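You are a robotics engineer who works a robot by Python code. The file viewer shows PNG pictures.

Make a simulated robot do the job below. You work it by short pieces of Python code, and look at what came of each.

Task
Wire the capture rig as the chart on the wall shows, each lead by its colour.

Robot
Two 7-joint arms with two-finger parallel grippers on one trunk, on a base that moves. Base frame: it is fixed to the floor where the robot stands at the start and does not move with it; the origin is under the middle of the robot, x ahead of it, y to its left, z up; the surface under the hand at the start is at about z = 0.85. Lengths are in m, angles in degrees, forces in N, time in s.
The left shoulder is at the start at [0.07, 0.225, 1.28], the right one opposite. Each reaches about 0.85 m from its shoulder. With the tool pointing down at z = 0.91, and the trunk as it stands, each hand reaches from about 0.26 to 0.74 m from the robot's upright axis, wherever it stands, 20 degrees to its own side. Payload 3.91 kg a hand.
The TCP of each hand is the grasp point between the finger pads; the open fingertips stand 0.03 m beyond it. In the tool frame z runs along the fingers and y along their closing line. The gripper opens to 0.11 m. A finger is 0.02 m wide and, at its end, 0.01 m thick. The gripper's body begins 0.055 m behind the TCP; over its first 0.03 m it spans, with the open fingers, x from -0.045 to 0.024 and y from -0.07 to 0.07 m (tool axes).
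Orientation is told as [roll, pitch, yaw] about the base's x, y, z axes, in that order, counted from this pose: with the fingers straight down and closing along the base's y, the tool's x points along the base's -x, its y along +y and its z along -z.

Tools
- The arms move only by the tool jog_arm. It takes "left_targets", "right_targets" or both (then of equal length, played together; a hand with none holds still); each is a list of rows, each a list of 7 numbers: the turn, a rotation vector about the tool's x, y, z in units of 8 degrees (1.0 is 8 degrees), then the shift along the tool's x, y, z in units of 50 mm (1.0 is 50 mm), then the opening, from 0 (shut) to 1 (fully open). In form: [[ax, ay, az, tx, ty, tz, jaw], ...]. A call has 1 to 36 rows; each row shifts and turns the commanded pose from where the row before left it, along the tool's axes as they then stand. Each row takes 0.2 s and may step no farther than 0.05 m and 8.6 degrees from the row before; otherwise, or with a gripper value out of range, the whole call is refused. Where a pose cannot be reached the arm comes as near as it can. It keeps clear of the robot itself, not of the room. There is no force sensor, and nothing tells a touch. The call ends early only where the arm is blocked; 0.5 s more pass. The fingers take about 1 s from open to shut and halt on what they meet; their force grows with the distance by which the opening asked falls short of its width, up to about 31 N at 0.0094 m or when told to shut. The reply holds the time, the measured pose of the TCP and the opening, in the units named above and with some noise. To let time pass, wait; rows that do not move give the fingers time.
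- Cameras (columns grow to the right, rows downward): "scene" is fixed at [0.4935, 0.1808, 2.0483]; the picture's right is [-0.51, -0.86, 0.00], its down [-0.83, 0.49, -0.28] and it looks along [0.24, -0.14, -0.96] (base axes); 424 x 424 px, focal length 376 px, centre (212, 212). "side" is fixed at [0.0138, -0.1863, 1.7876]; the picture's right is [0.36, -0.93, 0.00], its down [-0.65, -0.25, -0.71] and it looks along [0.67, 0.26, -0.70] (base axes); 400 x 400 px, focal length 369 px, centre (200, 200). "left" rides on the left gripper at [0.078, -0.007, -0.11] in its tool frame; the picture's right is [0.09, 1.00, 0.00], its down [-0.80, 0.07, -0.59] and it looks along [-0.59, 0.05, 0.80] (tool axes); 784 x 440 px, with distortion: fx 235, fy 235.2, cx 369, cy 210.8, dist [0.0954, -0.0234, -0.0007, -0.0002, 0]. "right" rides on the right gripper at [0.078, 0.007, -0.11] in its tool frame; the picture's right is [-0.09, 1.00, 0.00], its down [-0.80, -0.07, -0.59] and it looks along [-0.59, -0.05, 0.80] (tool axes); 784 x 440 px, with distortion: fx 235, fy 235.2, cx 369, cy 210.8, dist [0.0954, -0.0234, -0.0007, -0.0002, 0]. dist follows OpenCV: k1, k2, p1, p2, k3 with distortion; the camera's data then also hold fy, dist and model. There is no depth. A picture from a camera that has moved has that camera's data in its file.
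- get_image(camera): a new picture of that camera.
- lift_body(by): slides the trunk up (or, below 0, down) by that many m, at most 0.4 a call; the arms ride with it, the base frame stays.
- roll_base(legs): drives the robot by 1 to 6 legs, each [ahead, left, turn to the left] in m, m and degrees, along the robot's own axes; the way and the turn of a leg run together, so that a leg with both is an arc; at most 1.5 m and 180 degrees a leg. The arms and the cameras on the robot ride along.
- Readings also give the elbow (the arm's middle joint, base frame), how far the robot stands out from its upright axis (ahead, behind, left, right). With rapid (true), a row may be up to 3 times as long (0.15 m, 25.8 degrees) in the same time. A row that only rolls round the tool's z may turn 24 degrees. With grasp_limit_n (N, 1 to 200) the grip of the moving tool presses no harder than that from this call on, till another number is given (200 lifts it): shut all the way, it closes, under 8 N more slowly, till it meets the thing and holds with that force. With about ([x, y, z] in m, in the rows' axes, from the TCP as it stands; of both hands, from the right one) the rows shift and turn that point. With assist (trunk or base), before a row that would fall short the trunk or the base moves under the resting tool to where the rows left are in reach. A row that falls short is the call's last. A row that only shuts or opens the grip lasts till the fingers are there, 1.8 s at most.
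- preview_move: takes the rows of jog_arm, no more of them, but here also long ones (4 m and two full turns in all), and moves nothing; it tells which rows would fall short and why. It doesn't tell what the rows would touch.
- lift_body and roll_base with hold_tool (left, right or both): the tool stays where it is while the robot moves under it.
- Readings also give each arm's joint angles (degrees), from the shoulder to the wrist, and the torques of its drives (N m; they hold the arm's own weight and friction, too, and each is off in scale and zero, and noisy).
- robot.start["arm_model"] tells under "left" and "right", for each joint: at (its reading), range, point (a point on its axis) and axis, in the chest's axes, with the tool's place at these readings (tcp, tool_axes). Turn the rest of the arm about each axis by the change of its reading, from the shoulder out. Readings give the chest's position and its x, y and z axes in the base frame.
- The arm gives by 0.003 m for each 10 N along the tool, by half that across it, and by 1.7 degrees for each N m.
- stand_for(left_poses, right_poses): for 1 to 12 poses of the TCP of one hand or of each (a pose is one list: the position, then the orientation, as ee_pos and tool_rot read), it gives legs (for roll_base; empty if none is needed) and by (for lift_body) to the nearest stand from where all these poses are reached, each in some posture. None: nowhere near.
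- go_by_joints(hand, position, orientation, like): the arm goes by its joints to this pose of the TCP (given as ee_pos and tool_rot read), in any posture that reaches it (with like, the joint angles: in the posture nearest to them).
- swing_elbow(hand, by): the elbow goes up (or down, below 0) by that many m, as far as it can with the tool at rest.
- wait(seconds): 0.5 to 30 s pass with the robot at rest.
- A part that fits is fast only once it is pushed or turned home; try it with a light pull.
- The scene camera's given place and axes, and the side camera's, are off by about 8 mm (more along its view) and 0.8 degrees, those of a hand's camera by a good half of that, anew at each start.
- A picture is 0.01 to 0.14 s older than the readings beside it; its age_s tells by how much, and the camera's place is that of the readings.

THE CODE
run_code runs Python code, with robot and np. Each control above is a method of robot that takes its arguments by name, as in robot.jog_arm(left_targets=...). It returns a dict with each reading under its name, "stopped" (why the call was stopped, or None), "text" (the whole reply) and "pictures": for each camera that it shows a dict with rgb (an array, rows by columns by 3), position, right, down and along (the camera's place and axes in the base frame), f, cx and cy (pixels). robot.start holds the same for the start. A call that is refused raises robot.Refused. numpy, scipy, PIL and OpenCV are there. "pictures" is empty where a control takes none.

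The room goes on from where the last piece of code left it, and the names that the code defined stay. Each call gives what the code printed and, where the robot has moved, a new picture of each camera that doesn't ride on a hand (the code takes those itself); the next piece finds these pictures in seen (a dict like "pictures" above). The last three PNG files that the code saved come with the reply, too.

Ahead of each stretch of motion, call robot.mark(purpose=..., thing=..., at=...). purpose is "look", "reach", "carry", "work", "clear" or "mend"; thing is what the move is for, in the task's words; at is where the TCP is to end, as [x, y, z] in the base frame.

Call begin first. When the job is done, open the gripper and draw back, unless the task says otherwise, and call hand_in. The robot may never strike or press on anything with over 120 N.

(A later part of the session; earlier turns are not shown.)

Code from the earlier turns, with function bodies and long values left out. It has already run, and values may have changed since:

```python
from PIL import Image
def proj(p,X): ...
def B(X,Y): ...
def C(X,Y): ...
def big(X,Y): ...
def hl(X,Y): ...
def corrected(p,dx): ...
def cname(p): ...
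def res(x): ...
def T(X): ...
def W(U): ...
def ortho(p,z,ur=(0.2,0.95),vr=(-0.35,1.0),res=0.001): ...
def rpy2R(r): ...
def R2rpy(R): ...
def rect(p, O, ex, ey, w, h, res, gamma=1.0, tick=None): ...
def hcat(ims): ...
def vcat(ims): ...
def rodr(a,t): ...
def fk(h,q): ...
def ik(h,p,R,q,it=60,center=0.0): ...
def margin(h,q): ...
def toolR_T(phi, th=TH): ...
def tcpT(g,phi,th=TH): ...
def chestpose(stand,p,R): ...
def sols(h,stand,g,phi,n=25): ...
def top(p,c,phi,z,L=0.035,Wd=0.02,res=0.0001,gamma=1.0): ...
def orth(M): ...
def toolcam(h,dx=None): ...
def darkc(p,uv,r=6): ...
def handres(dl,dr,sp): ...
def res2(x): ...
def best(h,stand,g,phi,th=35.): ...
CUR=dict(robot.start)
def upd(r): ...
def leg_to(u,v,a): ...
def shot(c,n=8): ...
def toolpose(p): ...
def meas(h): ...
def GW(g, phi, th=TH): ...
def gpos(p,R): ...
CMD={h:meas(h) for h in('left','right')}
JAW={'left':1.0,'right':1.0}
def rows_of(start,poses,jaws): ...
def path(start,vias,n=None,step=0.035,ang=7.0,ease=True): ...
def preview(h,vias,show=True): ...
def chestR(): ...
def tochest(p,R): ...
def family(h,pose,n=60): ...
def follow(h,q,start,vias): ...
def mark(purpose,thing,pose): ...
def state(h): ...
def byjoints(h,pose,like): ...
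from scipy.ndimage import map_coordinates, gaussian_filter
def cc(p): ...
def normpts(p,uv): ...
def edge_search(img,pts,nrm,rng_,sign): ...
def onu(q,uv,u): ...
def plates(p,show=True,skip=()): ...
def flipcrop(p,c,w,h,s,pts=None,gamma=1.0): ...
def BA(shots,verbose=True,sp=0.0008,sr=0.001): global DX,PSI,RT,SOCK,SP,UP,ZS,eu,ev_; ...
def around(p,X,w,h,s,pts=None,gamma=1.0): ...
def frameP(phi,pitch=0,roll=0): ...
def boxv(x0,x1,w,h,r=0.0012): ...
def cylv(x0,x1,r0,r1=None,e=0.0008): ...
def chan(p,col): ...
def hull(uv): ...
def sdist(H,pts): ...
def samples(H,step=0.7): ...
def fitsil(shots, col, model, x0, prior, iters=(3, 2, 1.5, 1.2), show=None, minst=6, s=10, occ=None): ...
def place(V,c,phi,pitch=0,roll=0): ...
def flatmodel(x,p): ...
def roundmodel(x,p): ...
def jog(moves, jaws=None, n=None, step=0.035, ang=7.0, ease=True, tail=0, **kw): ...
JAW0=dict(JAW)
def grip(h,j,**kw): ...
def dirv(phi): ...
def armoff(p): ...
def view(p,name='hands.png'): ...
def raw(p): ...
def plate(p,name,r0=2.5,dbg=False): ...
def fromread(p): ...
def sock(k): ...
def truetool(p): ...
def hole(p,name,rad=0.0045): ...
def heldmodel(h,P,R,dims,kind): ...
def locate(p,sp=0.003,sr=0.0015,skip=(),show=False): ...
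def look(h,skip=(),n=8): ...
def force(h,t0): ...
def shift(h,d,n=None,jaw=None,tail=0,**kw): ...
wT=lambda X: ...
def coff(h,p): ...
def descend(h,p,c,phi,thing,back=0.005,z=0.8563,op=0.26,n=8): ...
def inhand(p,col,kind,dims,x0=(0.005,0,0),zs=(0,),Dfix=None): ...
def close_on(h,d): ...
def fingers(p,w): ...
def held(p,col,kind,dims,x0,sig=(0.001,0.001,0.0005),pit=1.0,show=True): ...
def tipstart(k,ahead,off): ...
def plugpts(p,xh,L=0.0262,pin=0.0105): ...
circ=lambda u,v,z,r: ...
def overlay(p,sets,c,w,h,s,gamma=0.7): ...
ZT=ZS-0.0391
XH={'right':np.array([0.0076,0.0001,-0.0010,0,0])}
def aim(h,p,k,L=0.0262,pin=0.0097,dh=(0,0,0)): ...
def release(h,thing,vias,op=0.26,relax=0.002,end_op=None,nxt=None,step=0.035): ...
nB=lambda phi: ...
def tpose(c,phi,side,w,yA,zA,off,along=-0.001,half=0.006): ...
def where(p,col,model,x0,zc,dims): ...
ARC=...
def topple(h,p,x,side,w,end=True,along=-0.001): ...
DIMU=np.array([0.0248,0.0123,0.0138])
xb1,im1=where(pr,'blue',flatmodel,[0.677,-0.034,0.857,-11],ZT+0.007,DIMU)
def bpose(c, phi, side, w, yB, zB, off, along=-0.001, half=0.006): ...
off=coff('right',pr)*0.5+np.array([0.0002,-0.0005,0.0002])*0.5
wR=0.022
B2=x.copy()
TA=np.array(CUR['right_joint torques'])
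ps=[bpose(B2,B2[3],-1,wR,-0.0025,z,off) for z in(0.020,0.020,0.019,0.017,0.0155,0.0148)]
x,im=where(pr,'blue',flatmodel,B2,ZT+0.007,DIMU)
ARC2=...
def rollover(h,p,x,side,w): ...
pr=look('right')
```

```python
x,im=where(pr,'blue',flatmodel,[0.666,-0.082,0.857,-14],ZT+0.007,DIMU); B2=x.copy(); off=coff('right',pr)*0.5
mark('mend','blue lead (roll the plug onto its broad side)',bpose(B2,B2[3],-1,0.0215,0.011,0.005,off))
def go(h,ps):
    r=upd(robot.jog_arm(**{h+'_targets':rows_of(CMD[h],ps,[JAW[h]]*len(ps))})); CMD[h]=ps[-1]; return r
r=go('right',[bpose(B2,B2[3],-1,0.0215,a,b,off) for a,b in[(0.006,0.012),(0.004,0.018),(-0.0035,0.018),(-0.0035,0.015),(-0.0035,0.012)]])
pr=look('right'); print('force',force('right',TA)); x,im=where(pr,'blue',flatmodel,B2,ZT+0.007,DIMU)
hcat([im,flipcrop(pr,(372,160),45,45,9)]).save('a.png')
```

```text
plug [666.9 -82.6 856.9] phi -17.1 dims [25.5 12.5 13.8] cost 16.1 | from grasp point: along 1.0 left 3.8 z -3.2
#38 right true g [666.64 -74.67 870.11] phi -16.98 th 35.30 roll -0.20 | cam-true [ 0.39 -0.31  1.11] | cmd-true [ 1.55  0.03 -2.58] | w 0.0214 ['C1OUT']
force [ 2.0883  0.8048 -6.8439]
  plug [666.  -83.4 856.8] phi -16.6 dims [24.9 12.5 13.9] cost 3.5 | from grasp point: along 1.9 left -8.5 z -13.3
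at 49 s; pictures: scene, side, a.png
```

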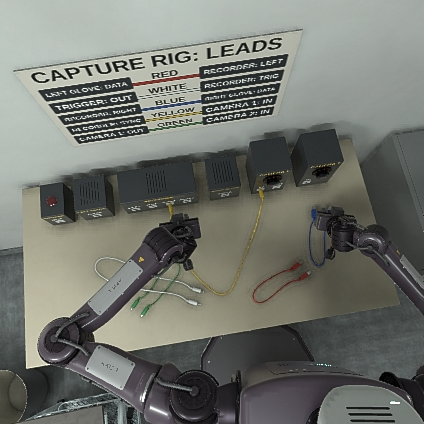

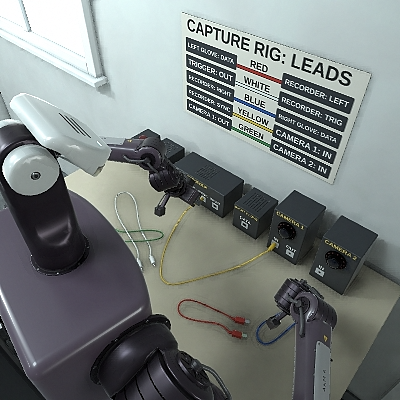

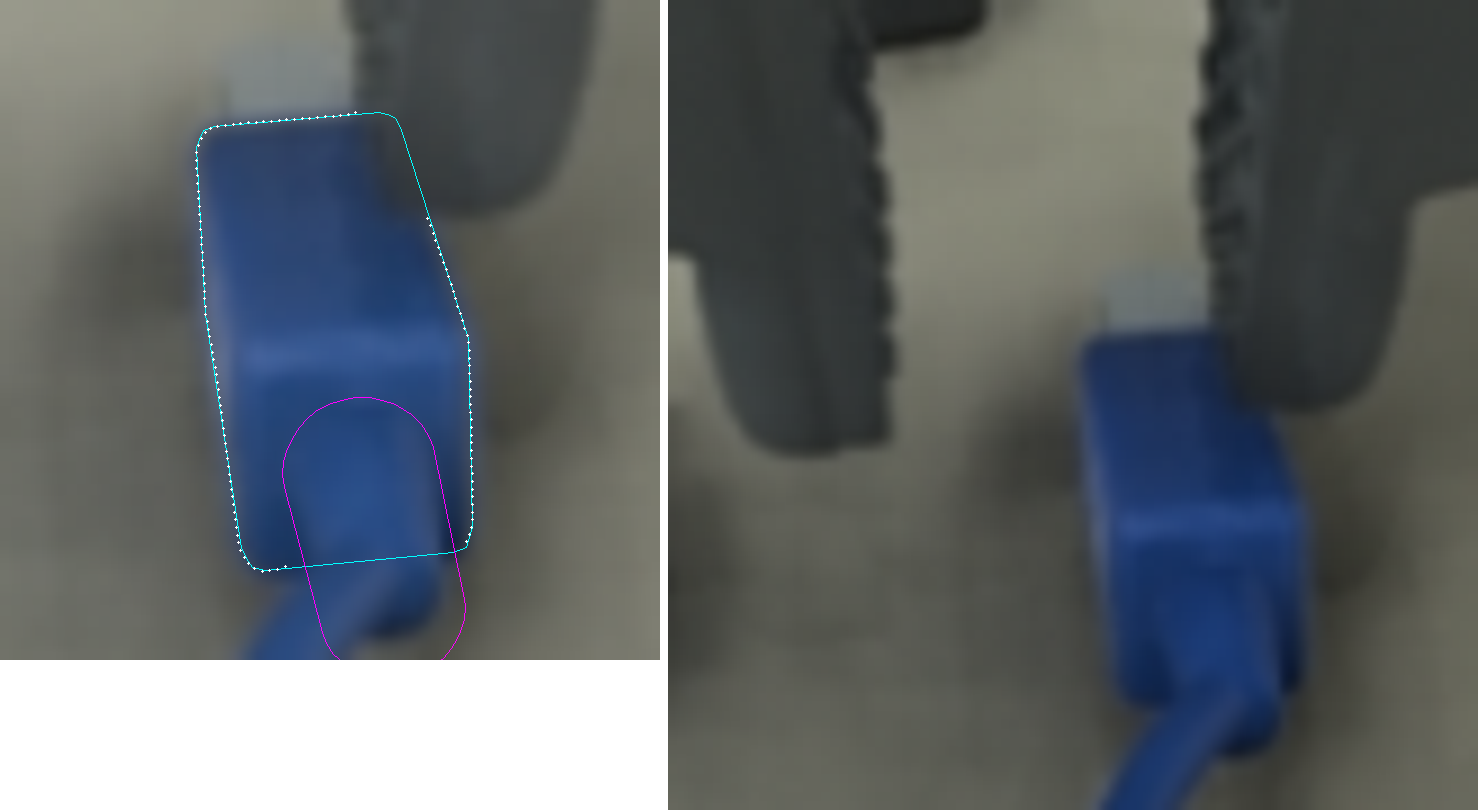

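```python
r=go('right',[bpose(B2,B2[3],-1,0.0215,a,b,off) for a,b in[(-0.002,0.0127),(0.0005,0.0131),(0.0035,0.0129)]])
pr=look('right'); print('force',force('right',TA)); view(pr); flipcrop(pr,(372,160),55,50,10).save('a.png')
```

```text
#39 right true g [667.45 -79.65 869.41] phi -16.97 th 35.07 roll -0.15 | cam-true [-0.51  0.83 -0.47] | cmd-true [-1.32 -1.68 -0.98] | w 0.0217 ['C1OUT']
force [ 2.9321  0.8934 -6.378 ]
at 50 s; pictures: scene, side, hands.png, a.png
```

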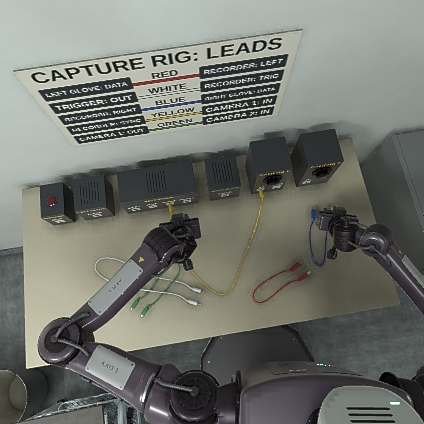

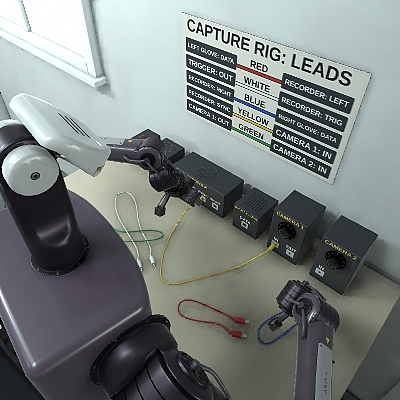

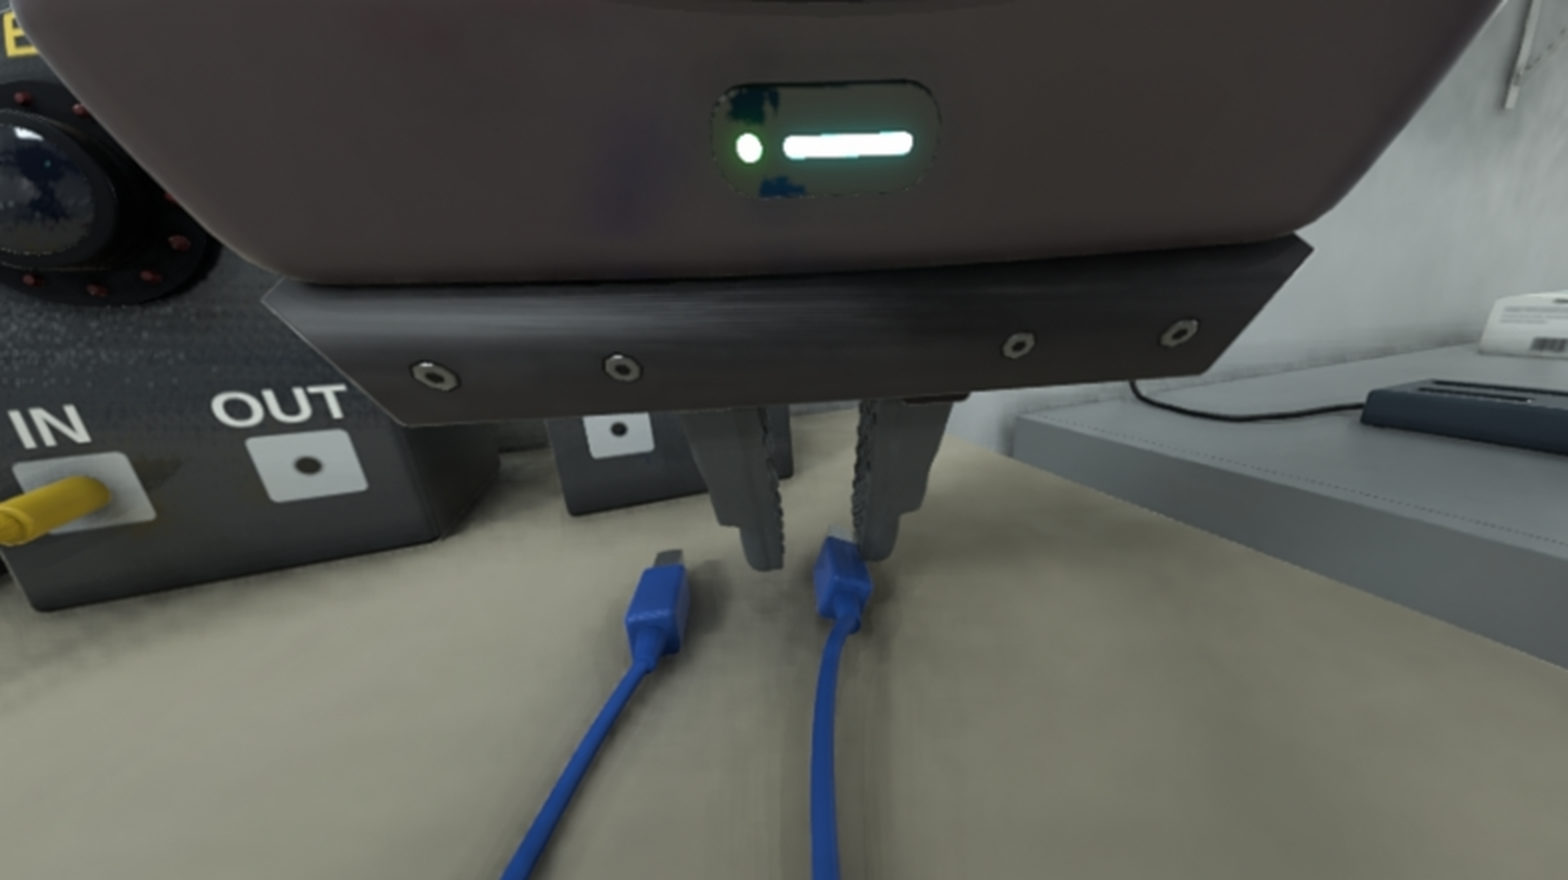

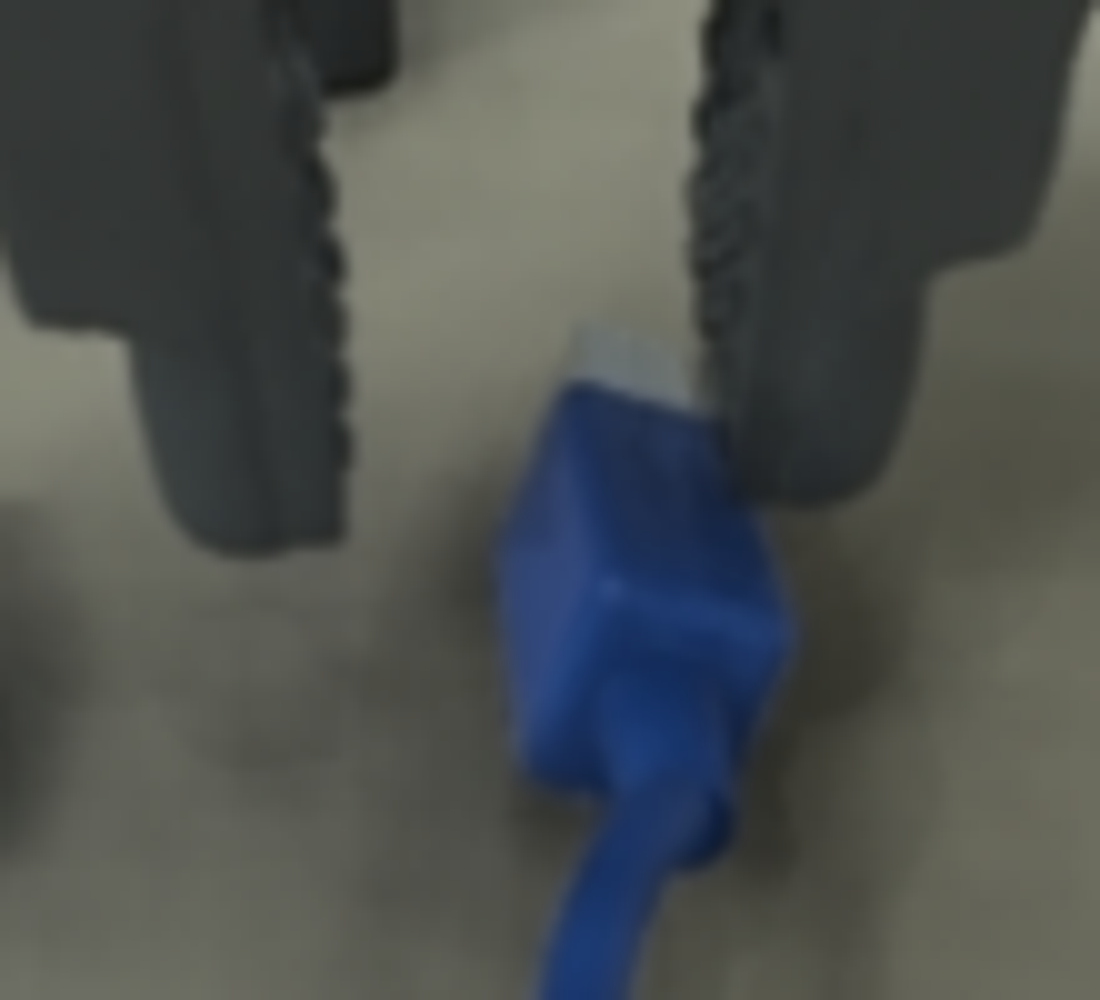

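```python
r=go('right',[bpose(B2,B2[3],-1,0.0215,a,b,off) for a,b in[(0.0045,0.0122),(0.0058,0.0110),(0.0068,0.0098)]])
pr=look('right'); print('force',force('right',TA)); view(pr); flipcrop(pr,(372,160),55,50,10).save('a.png')
```

```text
#40 right true g [665.09 -84.37 864.86] phi -16.94 th 34.99 roll -0.28 | cam-true [ 0.1  -0.53 -0.8 ] | cmd-true [ 0.08 -0.11  0.47] | w 0.0215 ['C1OUT']
force [-1.8767  0.5324  0.5383]
at 51 s; pictures: scene, side, hands.png, a.png
```

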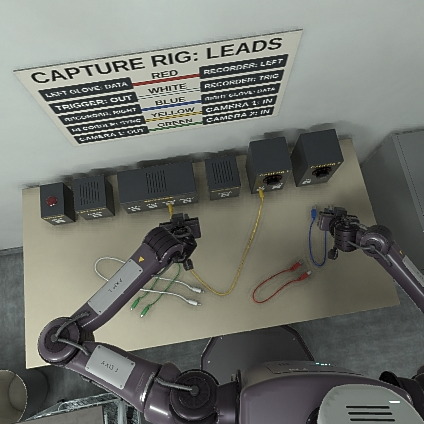

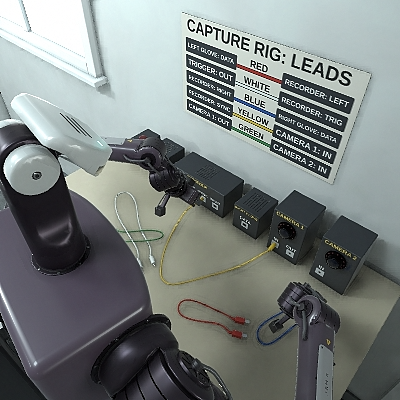

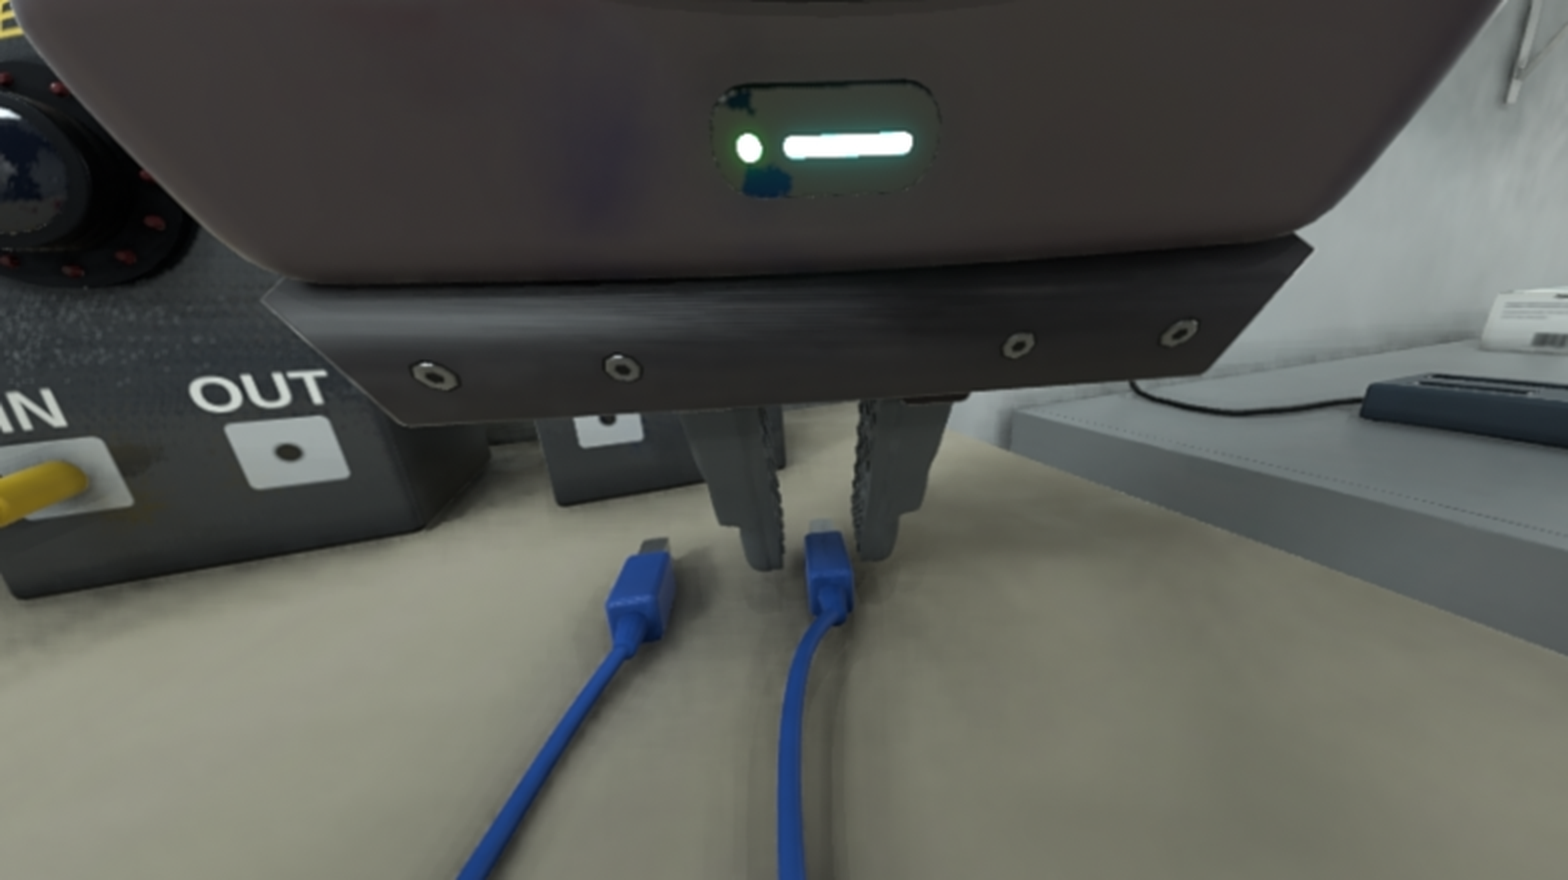

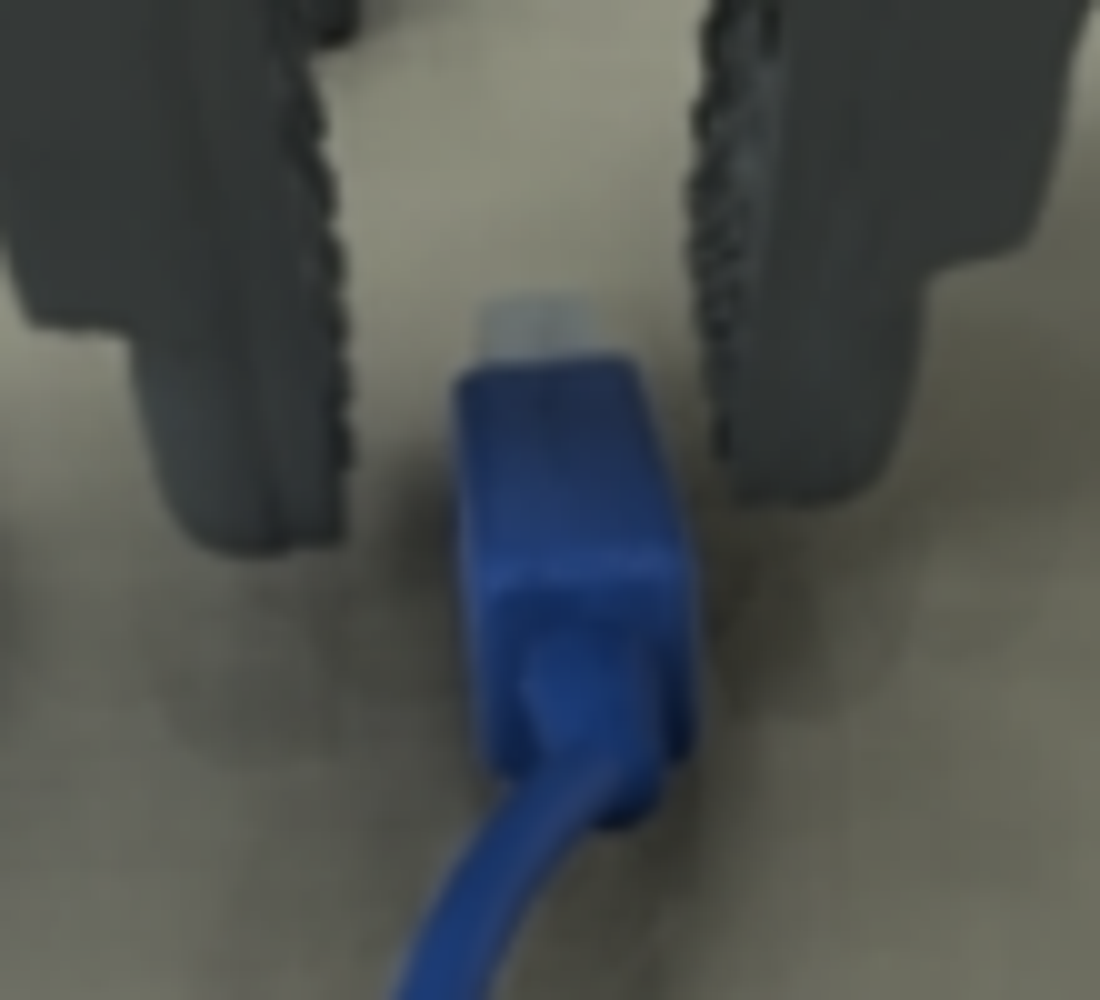

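```python
x,im=where(pr,'blue',flatmodel,[0.666,-0.086,0.857,-15],ZT+0.007,DIMU); B2=x.copy()
off=coff('right',pr)*0.6
g=B2[:3]-0.007*dirv(B2[3]); g[2]=0.8564; G=GW(g+off,B2[3]); mark('reach','blue lead',G)
r=jog({'right':[G]},n=3)
pr=look('right'); x,im=where(pr,'blue',flatmodel,B2,ZT+0.007,DIMU); g,phi,_,_=gpos(*truetool(pr)); d=x[:3]-g
x0=np.array([d@dirv(phi),0.0001,d[2]])
r=grip('right',0.0); pr=look('right')
xh,im2=held(pr,'blue','flat',(0.0248,0.0123,0.0138),x0,sig=(0.0007,0.001,0.0004),pit=0.3); XH['right']=xh[:5]
hcat([im,im2]).save('a.png')
```

```text
plug [665.4 -86.3 856.8] phi -15.8 dims [24.9 12.6 13.8] cost 5.2 | from grasp point: along 0.8 left -1.8 z -8.0
#41 right true g [659.85 -83.73 856.98] phi -16.05 th 34.77 roll -0.31 | cam-true [ 0.21 -0.2   0.65] | cmd-true [-1.17 -0.73 -0.3 ] | w 0.0215 ['C1OUT']
  plug [666.  -86.  856.9] phi -16.1 dims [24.9 12.7 13.9] cost 7.0 | from grasp point: along 6.5 left -0.4 z -0.1
#42 right true g [660.55 -83.81 856.41] phi -16.07 th 35.14 roll -0.04 | cam-true [0.1  0.38 1.78] | cmd-true [-1.87 -0.65  0.27] | w 0.0118 ['C1OUT']
 held [ 6.41 -0.04  0.38 -0.12  0.23 12.27] 5.44 63
at 52 s; pictures: scene, side, a.png
```

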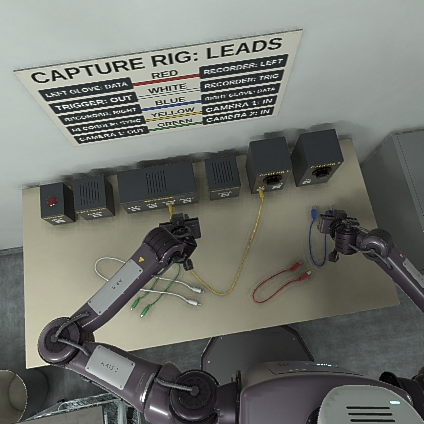

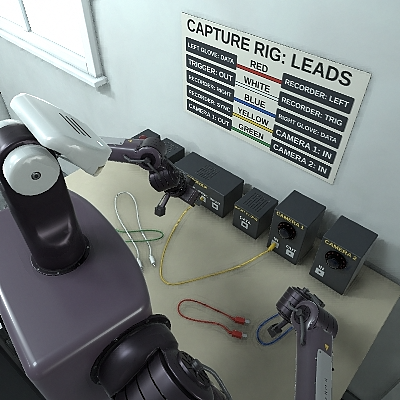

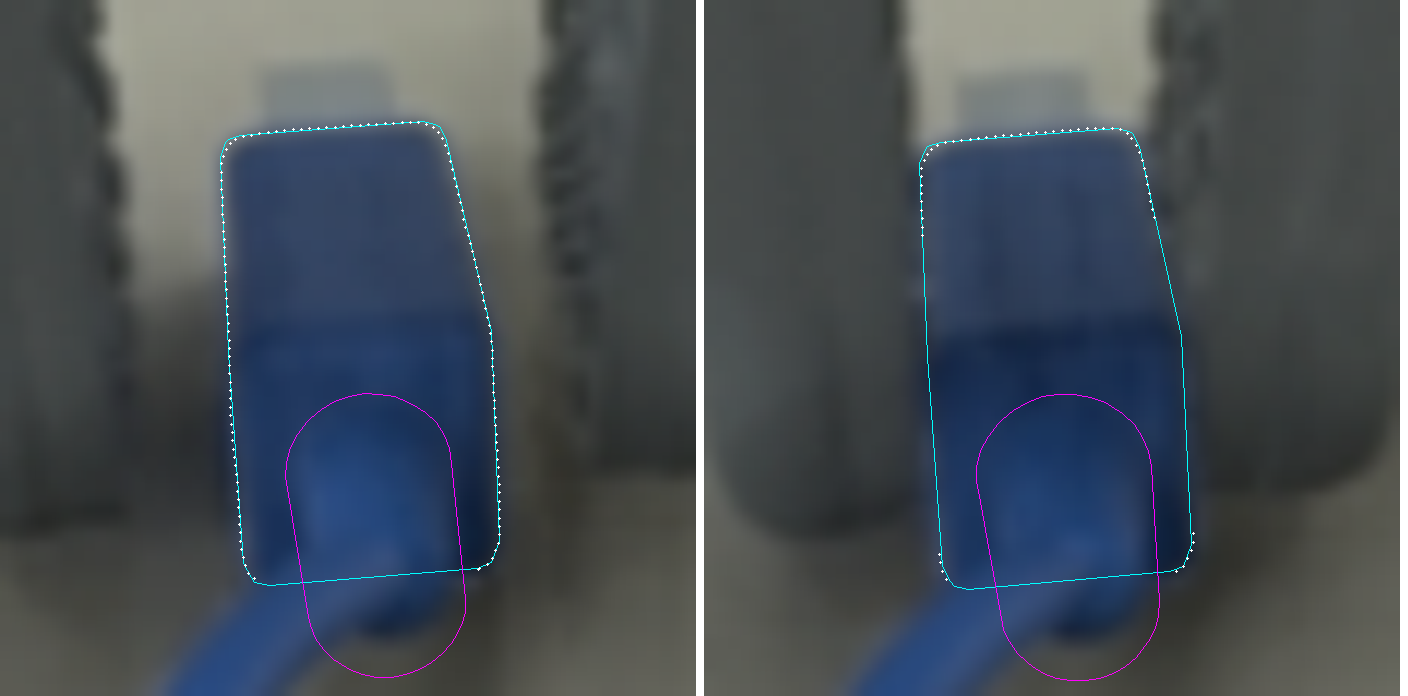

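```python
XH['right']=np.array([0.0064,0.0,0.0003,0,0])
g0=gpos(*CMD['right'])[0]
B1=xb1.copy(); hov=B1[:3]-0.02*dirv(B1[3]); hov[2]=0.905
mark('reach','blue lead',GW(B1[:3],B1[3]))
r=jog({'right':[GW(g0+[0,-0.005,0.025],-16),GW((0.645,-0.19,0.905),-12),GW((0.64,-0.215,0.905),-10)],
       'left':[GW((0.68,0.20,0.955),-5),GW((0.665,0.03,0.935),-12),GW(hov,B1[3])]},step=0.04)
pl=look('left'); view(pl); print(CUR['clock'],CUR['left_joint angles'],CUR['right_joint angles'])
x,im=where(pl,'blue',flatmodel,B1,ZT+0.007,DIMU); im.save('a.png')
```

```text
#43 left true g [657.2  -26.67 906.9 ] phi -12.44 th 35.33 roll 0.36 | cam-true [ 0.45 -0.74  0.6 ] | cmd-true [ 0.28 -2.31 -1.9 ] | w 0.029 ['RG', 'C1OUT']
56.1 [73.0, -6.1, -91.6, 68.6, -68.2, -48.8, 153.0] [24.3, 58.5, -32.6, 102.4, -51.4, -39.4, 94.6]
  plug [678.7 -34.9 856.8] phi -6.8 dims [24.9 12.5 13.9] cost 5.5 | from grasp point: along 22.8 left -3.4 z -50.1
at 56 s; pictures: scene, side, hands.png, a.png
```

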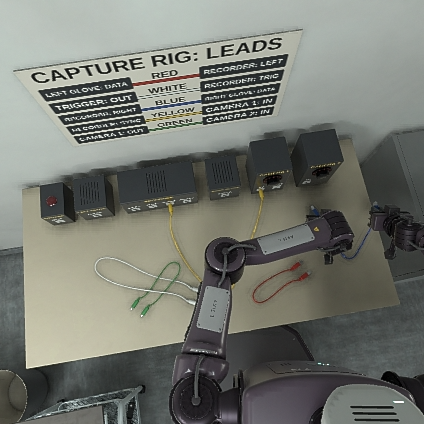

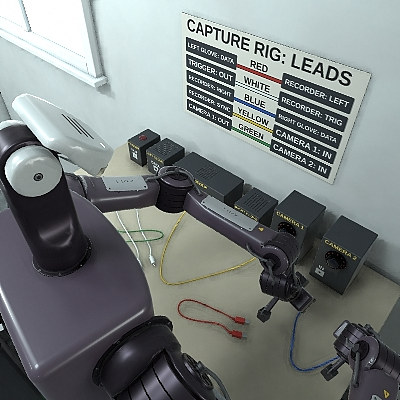

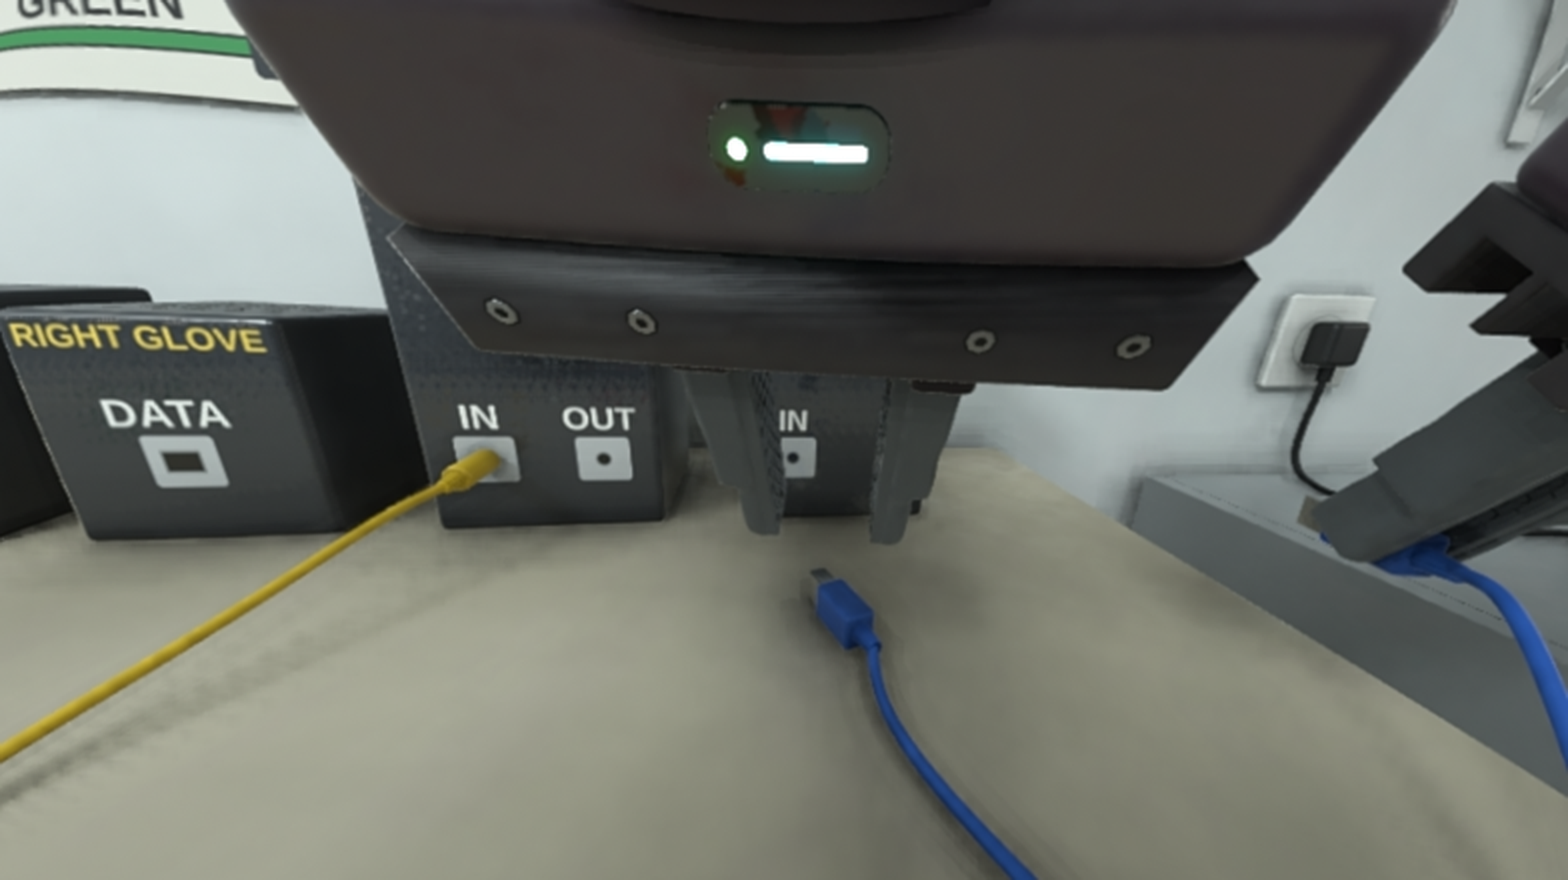

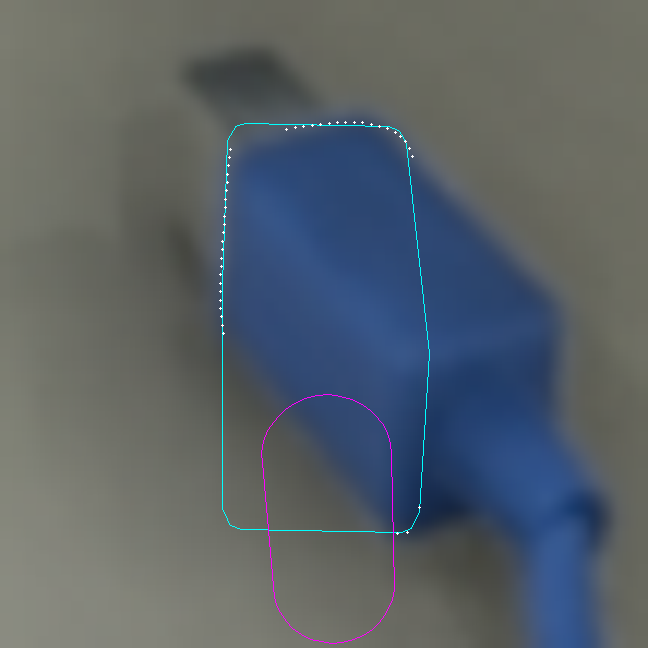

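```python
def find(p,col,model,guess,zc,dims,phis,thr=None,rad=0.03):
    # coarse search of place and heading by overlap with the colour, then the edge fit
    q=cc(p); ch=chan(p,col); c=proj(q,W([guess[0],guess[1],zc]))[0]; best=(-1e9,None)
    if col=='white': ch=gaussian_filter(ch,0.5)
    for du in np.arange(-rad,rad+1e-6,0.004):
      for dv in np.arange(-rad,rad+1e-6,0.004):
        u=proj(q,W([guess[0]+du,guess[1]+dv,zc]))[0]
        if not(0<u[0]<ch.shape[1]-1 and 0<u[1]<ch.shape[0]-1): continue
        if ch[int(u[1]+.5),int(u[0]+.5)]<(thr if thr is not None else 25): continue
        for ph in phis:
            x=np.array([guess[0]+du,guess[1]+dv,zc,ph,*dims]); H=hull(proj(q,model(x,p)[0][::3])); P,n=samples(H,1.5)
            s=(map_coordinates(ch,(P-1.5*n).T[::-1],order=1)-map_coordinates(ch,(P+1.5*n).T[::-1],order=1)).mean()
            if s>best[0]: best=(s,x)
    return where(p,col,model,best[1],zc,dims)
x,im=find(pl,'blue',flatmodel,[0.675,-0.038],ZT+0.007,DIMU,range(-10,40,6),rad=0.012); im.save('a.png'); B1=x.copy()
from scipy.spatial import cKDTree
def hullpts(h,pose,q=None):
    p,R=pose; o=[]
    for xs,ys,zs in[((-.045,.024),(-.065,.065),(-.115,-.055)),((.06,.1),(-.025,.025),(-.13,-.095)),((-.04,.04),(-.04,.04),(-.2,-.115)),((-.01,.01),(-.03,.03),(-.055,.03))]:
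        o+=[[a,b,c] for a in np.linspace(*xs,6) for b in np.linspace(*ys,9) for c in np.linspace(*zs,6)]
    return np.array(o)@R.T+p
def gap(pl_,pr_): return cKDTree(hullpts('left',pl_)).query(hullpts('right',pr_))[0].min()
for ph in(0,4,8,B1[3]):
    G=GW(B1[:3]-0.007*dirv(ph),ph); print(ph,round(gap(G,CMD['right']),3),preview('left',[G],False)['text'])
```

```text
plug [678.7 -39.1 856.8] phi 20.3 dims [24.8 12.3 14. ] cost 2.6 | from grasp point: along 23.6 left -7.5 z -50.1
0 0.035 every row is in reach
4 0.029 every row is in reach
8 0.023 every row is in reach
20.29178013409082 0.01 left hand would fall short: row 1 (row 1: the arm would meet the robot's body; short by 0.012 m and 7.0 degrees; no clear posture reaches the last pose from here; it does with the base 0.0 m ahead and -0.1 to the left; it does with the tool turned by [-12.0, 0.0, -9.0] degrees about the base axes; with assist the robot looks for a place from which the rows are in reach)
at 56 s; pictures: scene, side, a.png
```

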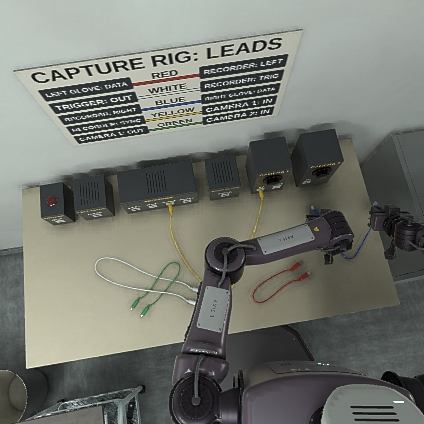

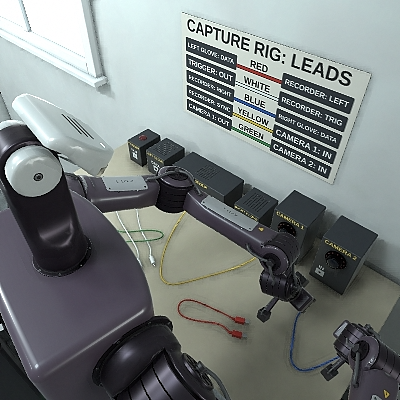

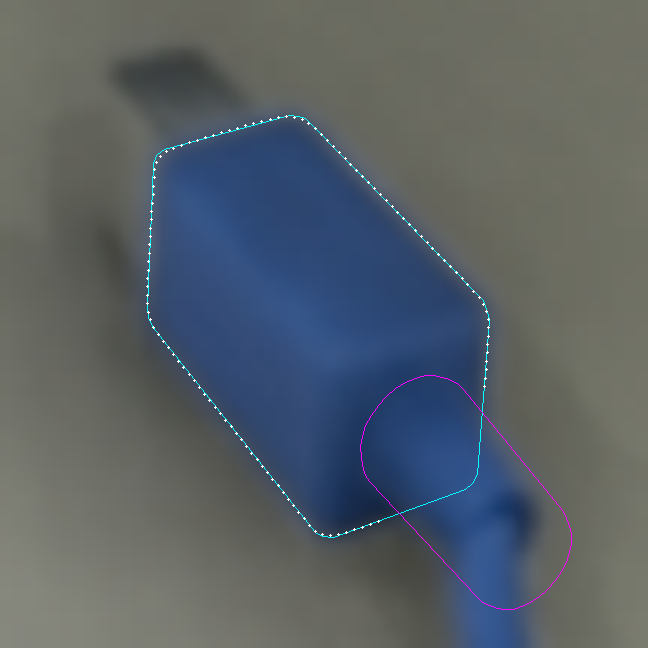

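```python
ph=9.0; off=np.array([0.0,-0.0008,-0.0006])
g=B1[:3]-0.007*dirv(ph)+0.0005*nB(ph); g[2]=0.8566; G=GW(g+off,ph); mark('reach','blue lead',G)
r=jog({'left':[GW(g+off-0.005*dirv(ph)+[0,0,0.024],ph),G]},n=6)
pl=look('left'); x,im=where(pl,'blue',flatmodel,B1,ZT+0.007,DIMU)
hcat([im,flipcrop(pl,(370,185),45,45,8)]).save('a.png')
```

```text
#44 left true g [674.02 -39.45 857.48] phi 8.74 th 35.17 roll 0.09 | cam-true [ 1.71 -0.09 -1.69] | cmd-true [-2.34 -1.06 -1.48] | w 0.029 ['LEFT', 'RIGHT', 'RG']
  plug [680.1 -40.  856.9] phi 19.7 dims [25.1 12.4 14.6] cost 12.3 | from grasp point: along 6.0 left -1.5 z -0.6
at 59 s; pictures: scene, side, a.png
```

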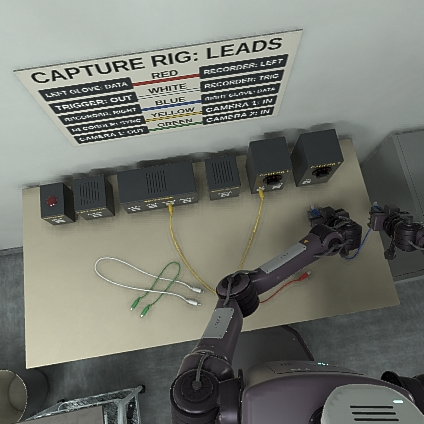

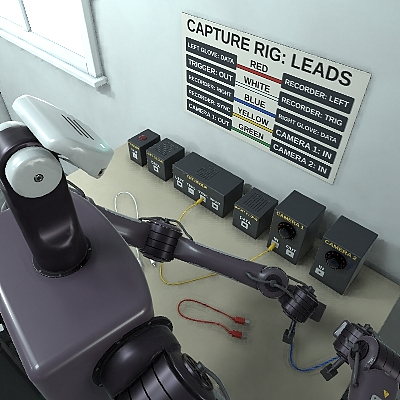

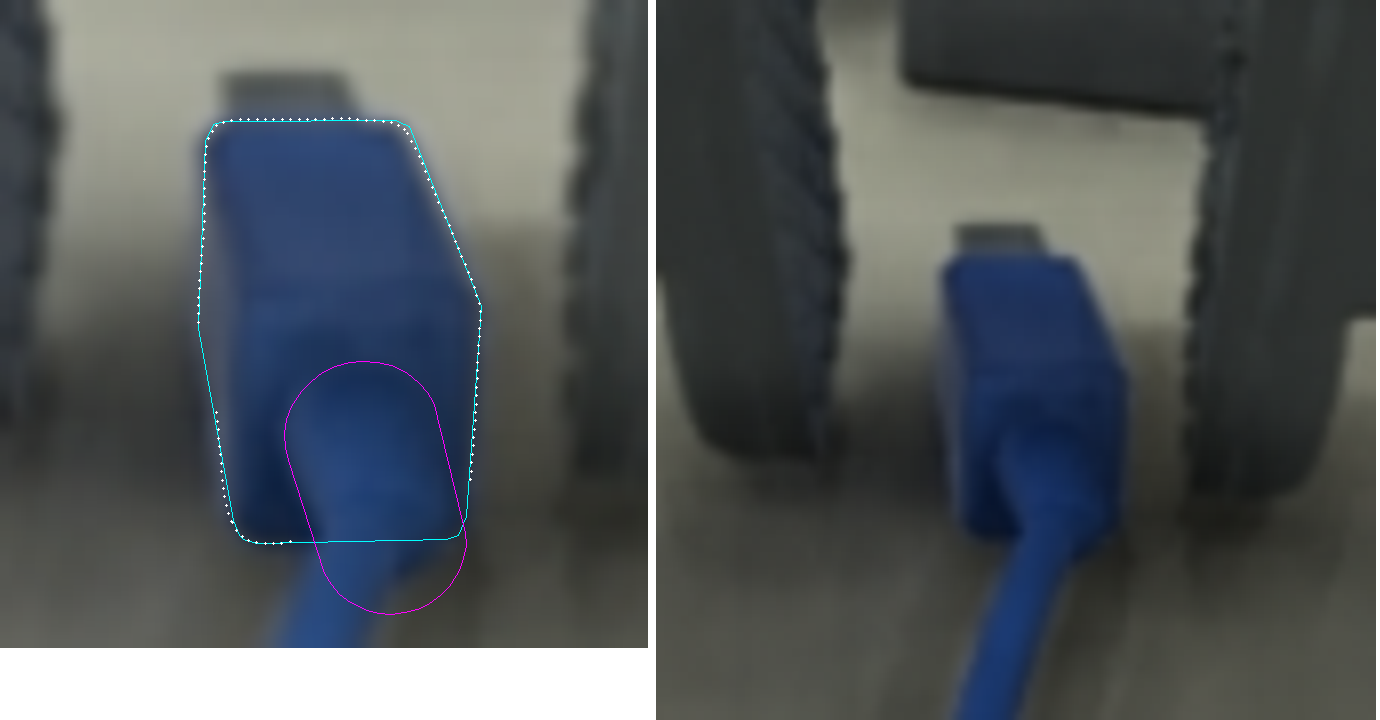

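```python
r=grip('left',0.0); pl=look('left')
xh,im=held(pl,'blue','flat',(0.0248,0.0123,0.0138),np.array([0.0068,0.0005,0.0003]),sig=(0.001,0.001,0.0005),pit=0.5); XH['left']=xh[:5].copy(); im.save('a.png')
assert 0.0105<CUR['left_grip_width']<0.0128
gl=gpos(*CMD['left'])[0]; gr=gpos(*CMD['right'])[0]; tgt=sock('RIGHT')+[-0.045,-0.0005,-0.0003]
mark('carry','blue lead to RECORDER: RIGHT',GW(sock('RIGHT')+[-0.019,0,0],0))
r=jog({'left':[GW(gl+[0,0.008,0.05],4),GW((0.67,0.08,0.985),0),GW((0.68,0.27,0.985),0),GW((0.705,0.36,0.915),0),GW(tgt,0)],
       'right':[GW(gr+[0.005,0.008,0.04],-8),GW((0.66,-0.115,0.99),-2),GW((0.67,0.075,0.99),0),GW((0.68,0.16,0.955),0),GW((0.69,0.175,0.94),0)]},step=0.035,tail=1)
pl=look('left',skip=('RIGHT',)); pr=look('right'); print(CUR['clock'],CUR['left_joint angles'],CUR['right_joint angles']); T0=np.array(CUR['left_joint torques'])
Image.fromarray(np.vstack([pl['rgb'][::-1,::-1],pr['rgb'][::-1,::-1]])).resize((1568,1760),Image.LANCZOS).save('hands.png')
xh2,im=held(pl,'blue','flat',(0.0248,0.0123,0.0138),xh[:3],sig=(0.0007,0.001,0.0004),pit=1.0)
```

```text
#45 left true g [673.91 -39.21 857.32] phi 8.76 th 35.12 roll 0.15 | cam-true [ 1.04 -1.42 -0.83] | cmd-true [-2.23 -1.31 -1.32] | w 0.0117 ['LEFT', 'RIGHT', 'RG']
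 held [ 4.82  0.47  0.63  0.08  1.83 12.31] 11.86 65
#46 left true g [733.89 369.7  889.98] phi -0.30 th 35.02 roll -0.00 | cam-true [ 2.12 -0.41  1.03] | cmd-true [-0.96  1.27 -1.35] | w 0.0117 ['LG', 'LEFT', 'TRIG', 'RG']
#47 right true g [690.57 175.22 939.61] phi -0.04 th 35.14 roll -0.10 | cam-true [0.23 0.51 1.71] | cmd-true [-0.57 -0.22  0.39] | w 0.0118 ['RG', 'C1OUT', 'C2IN']
64.5 [4.0, 23.7, -2.6, 105.9, -39.9, -69.1, 60.6] [75.8, 7.7, -89.2, 85.4, -69.1, -45.5, 147.5]
 held [ 4.3   0.32  0.57  0.23  3.37 12.26] 14.82 67
at 65 s; pictures: scene, side, a.png, hands.png
```

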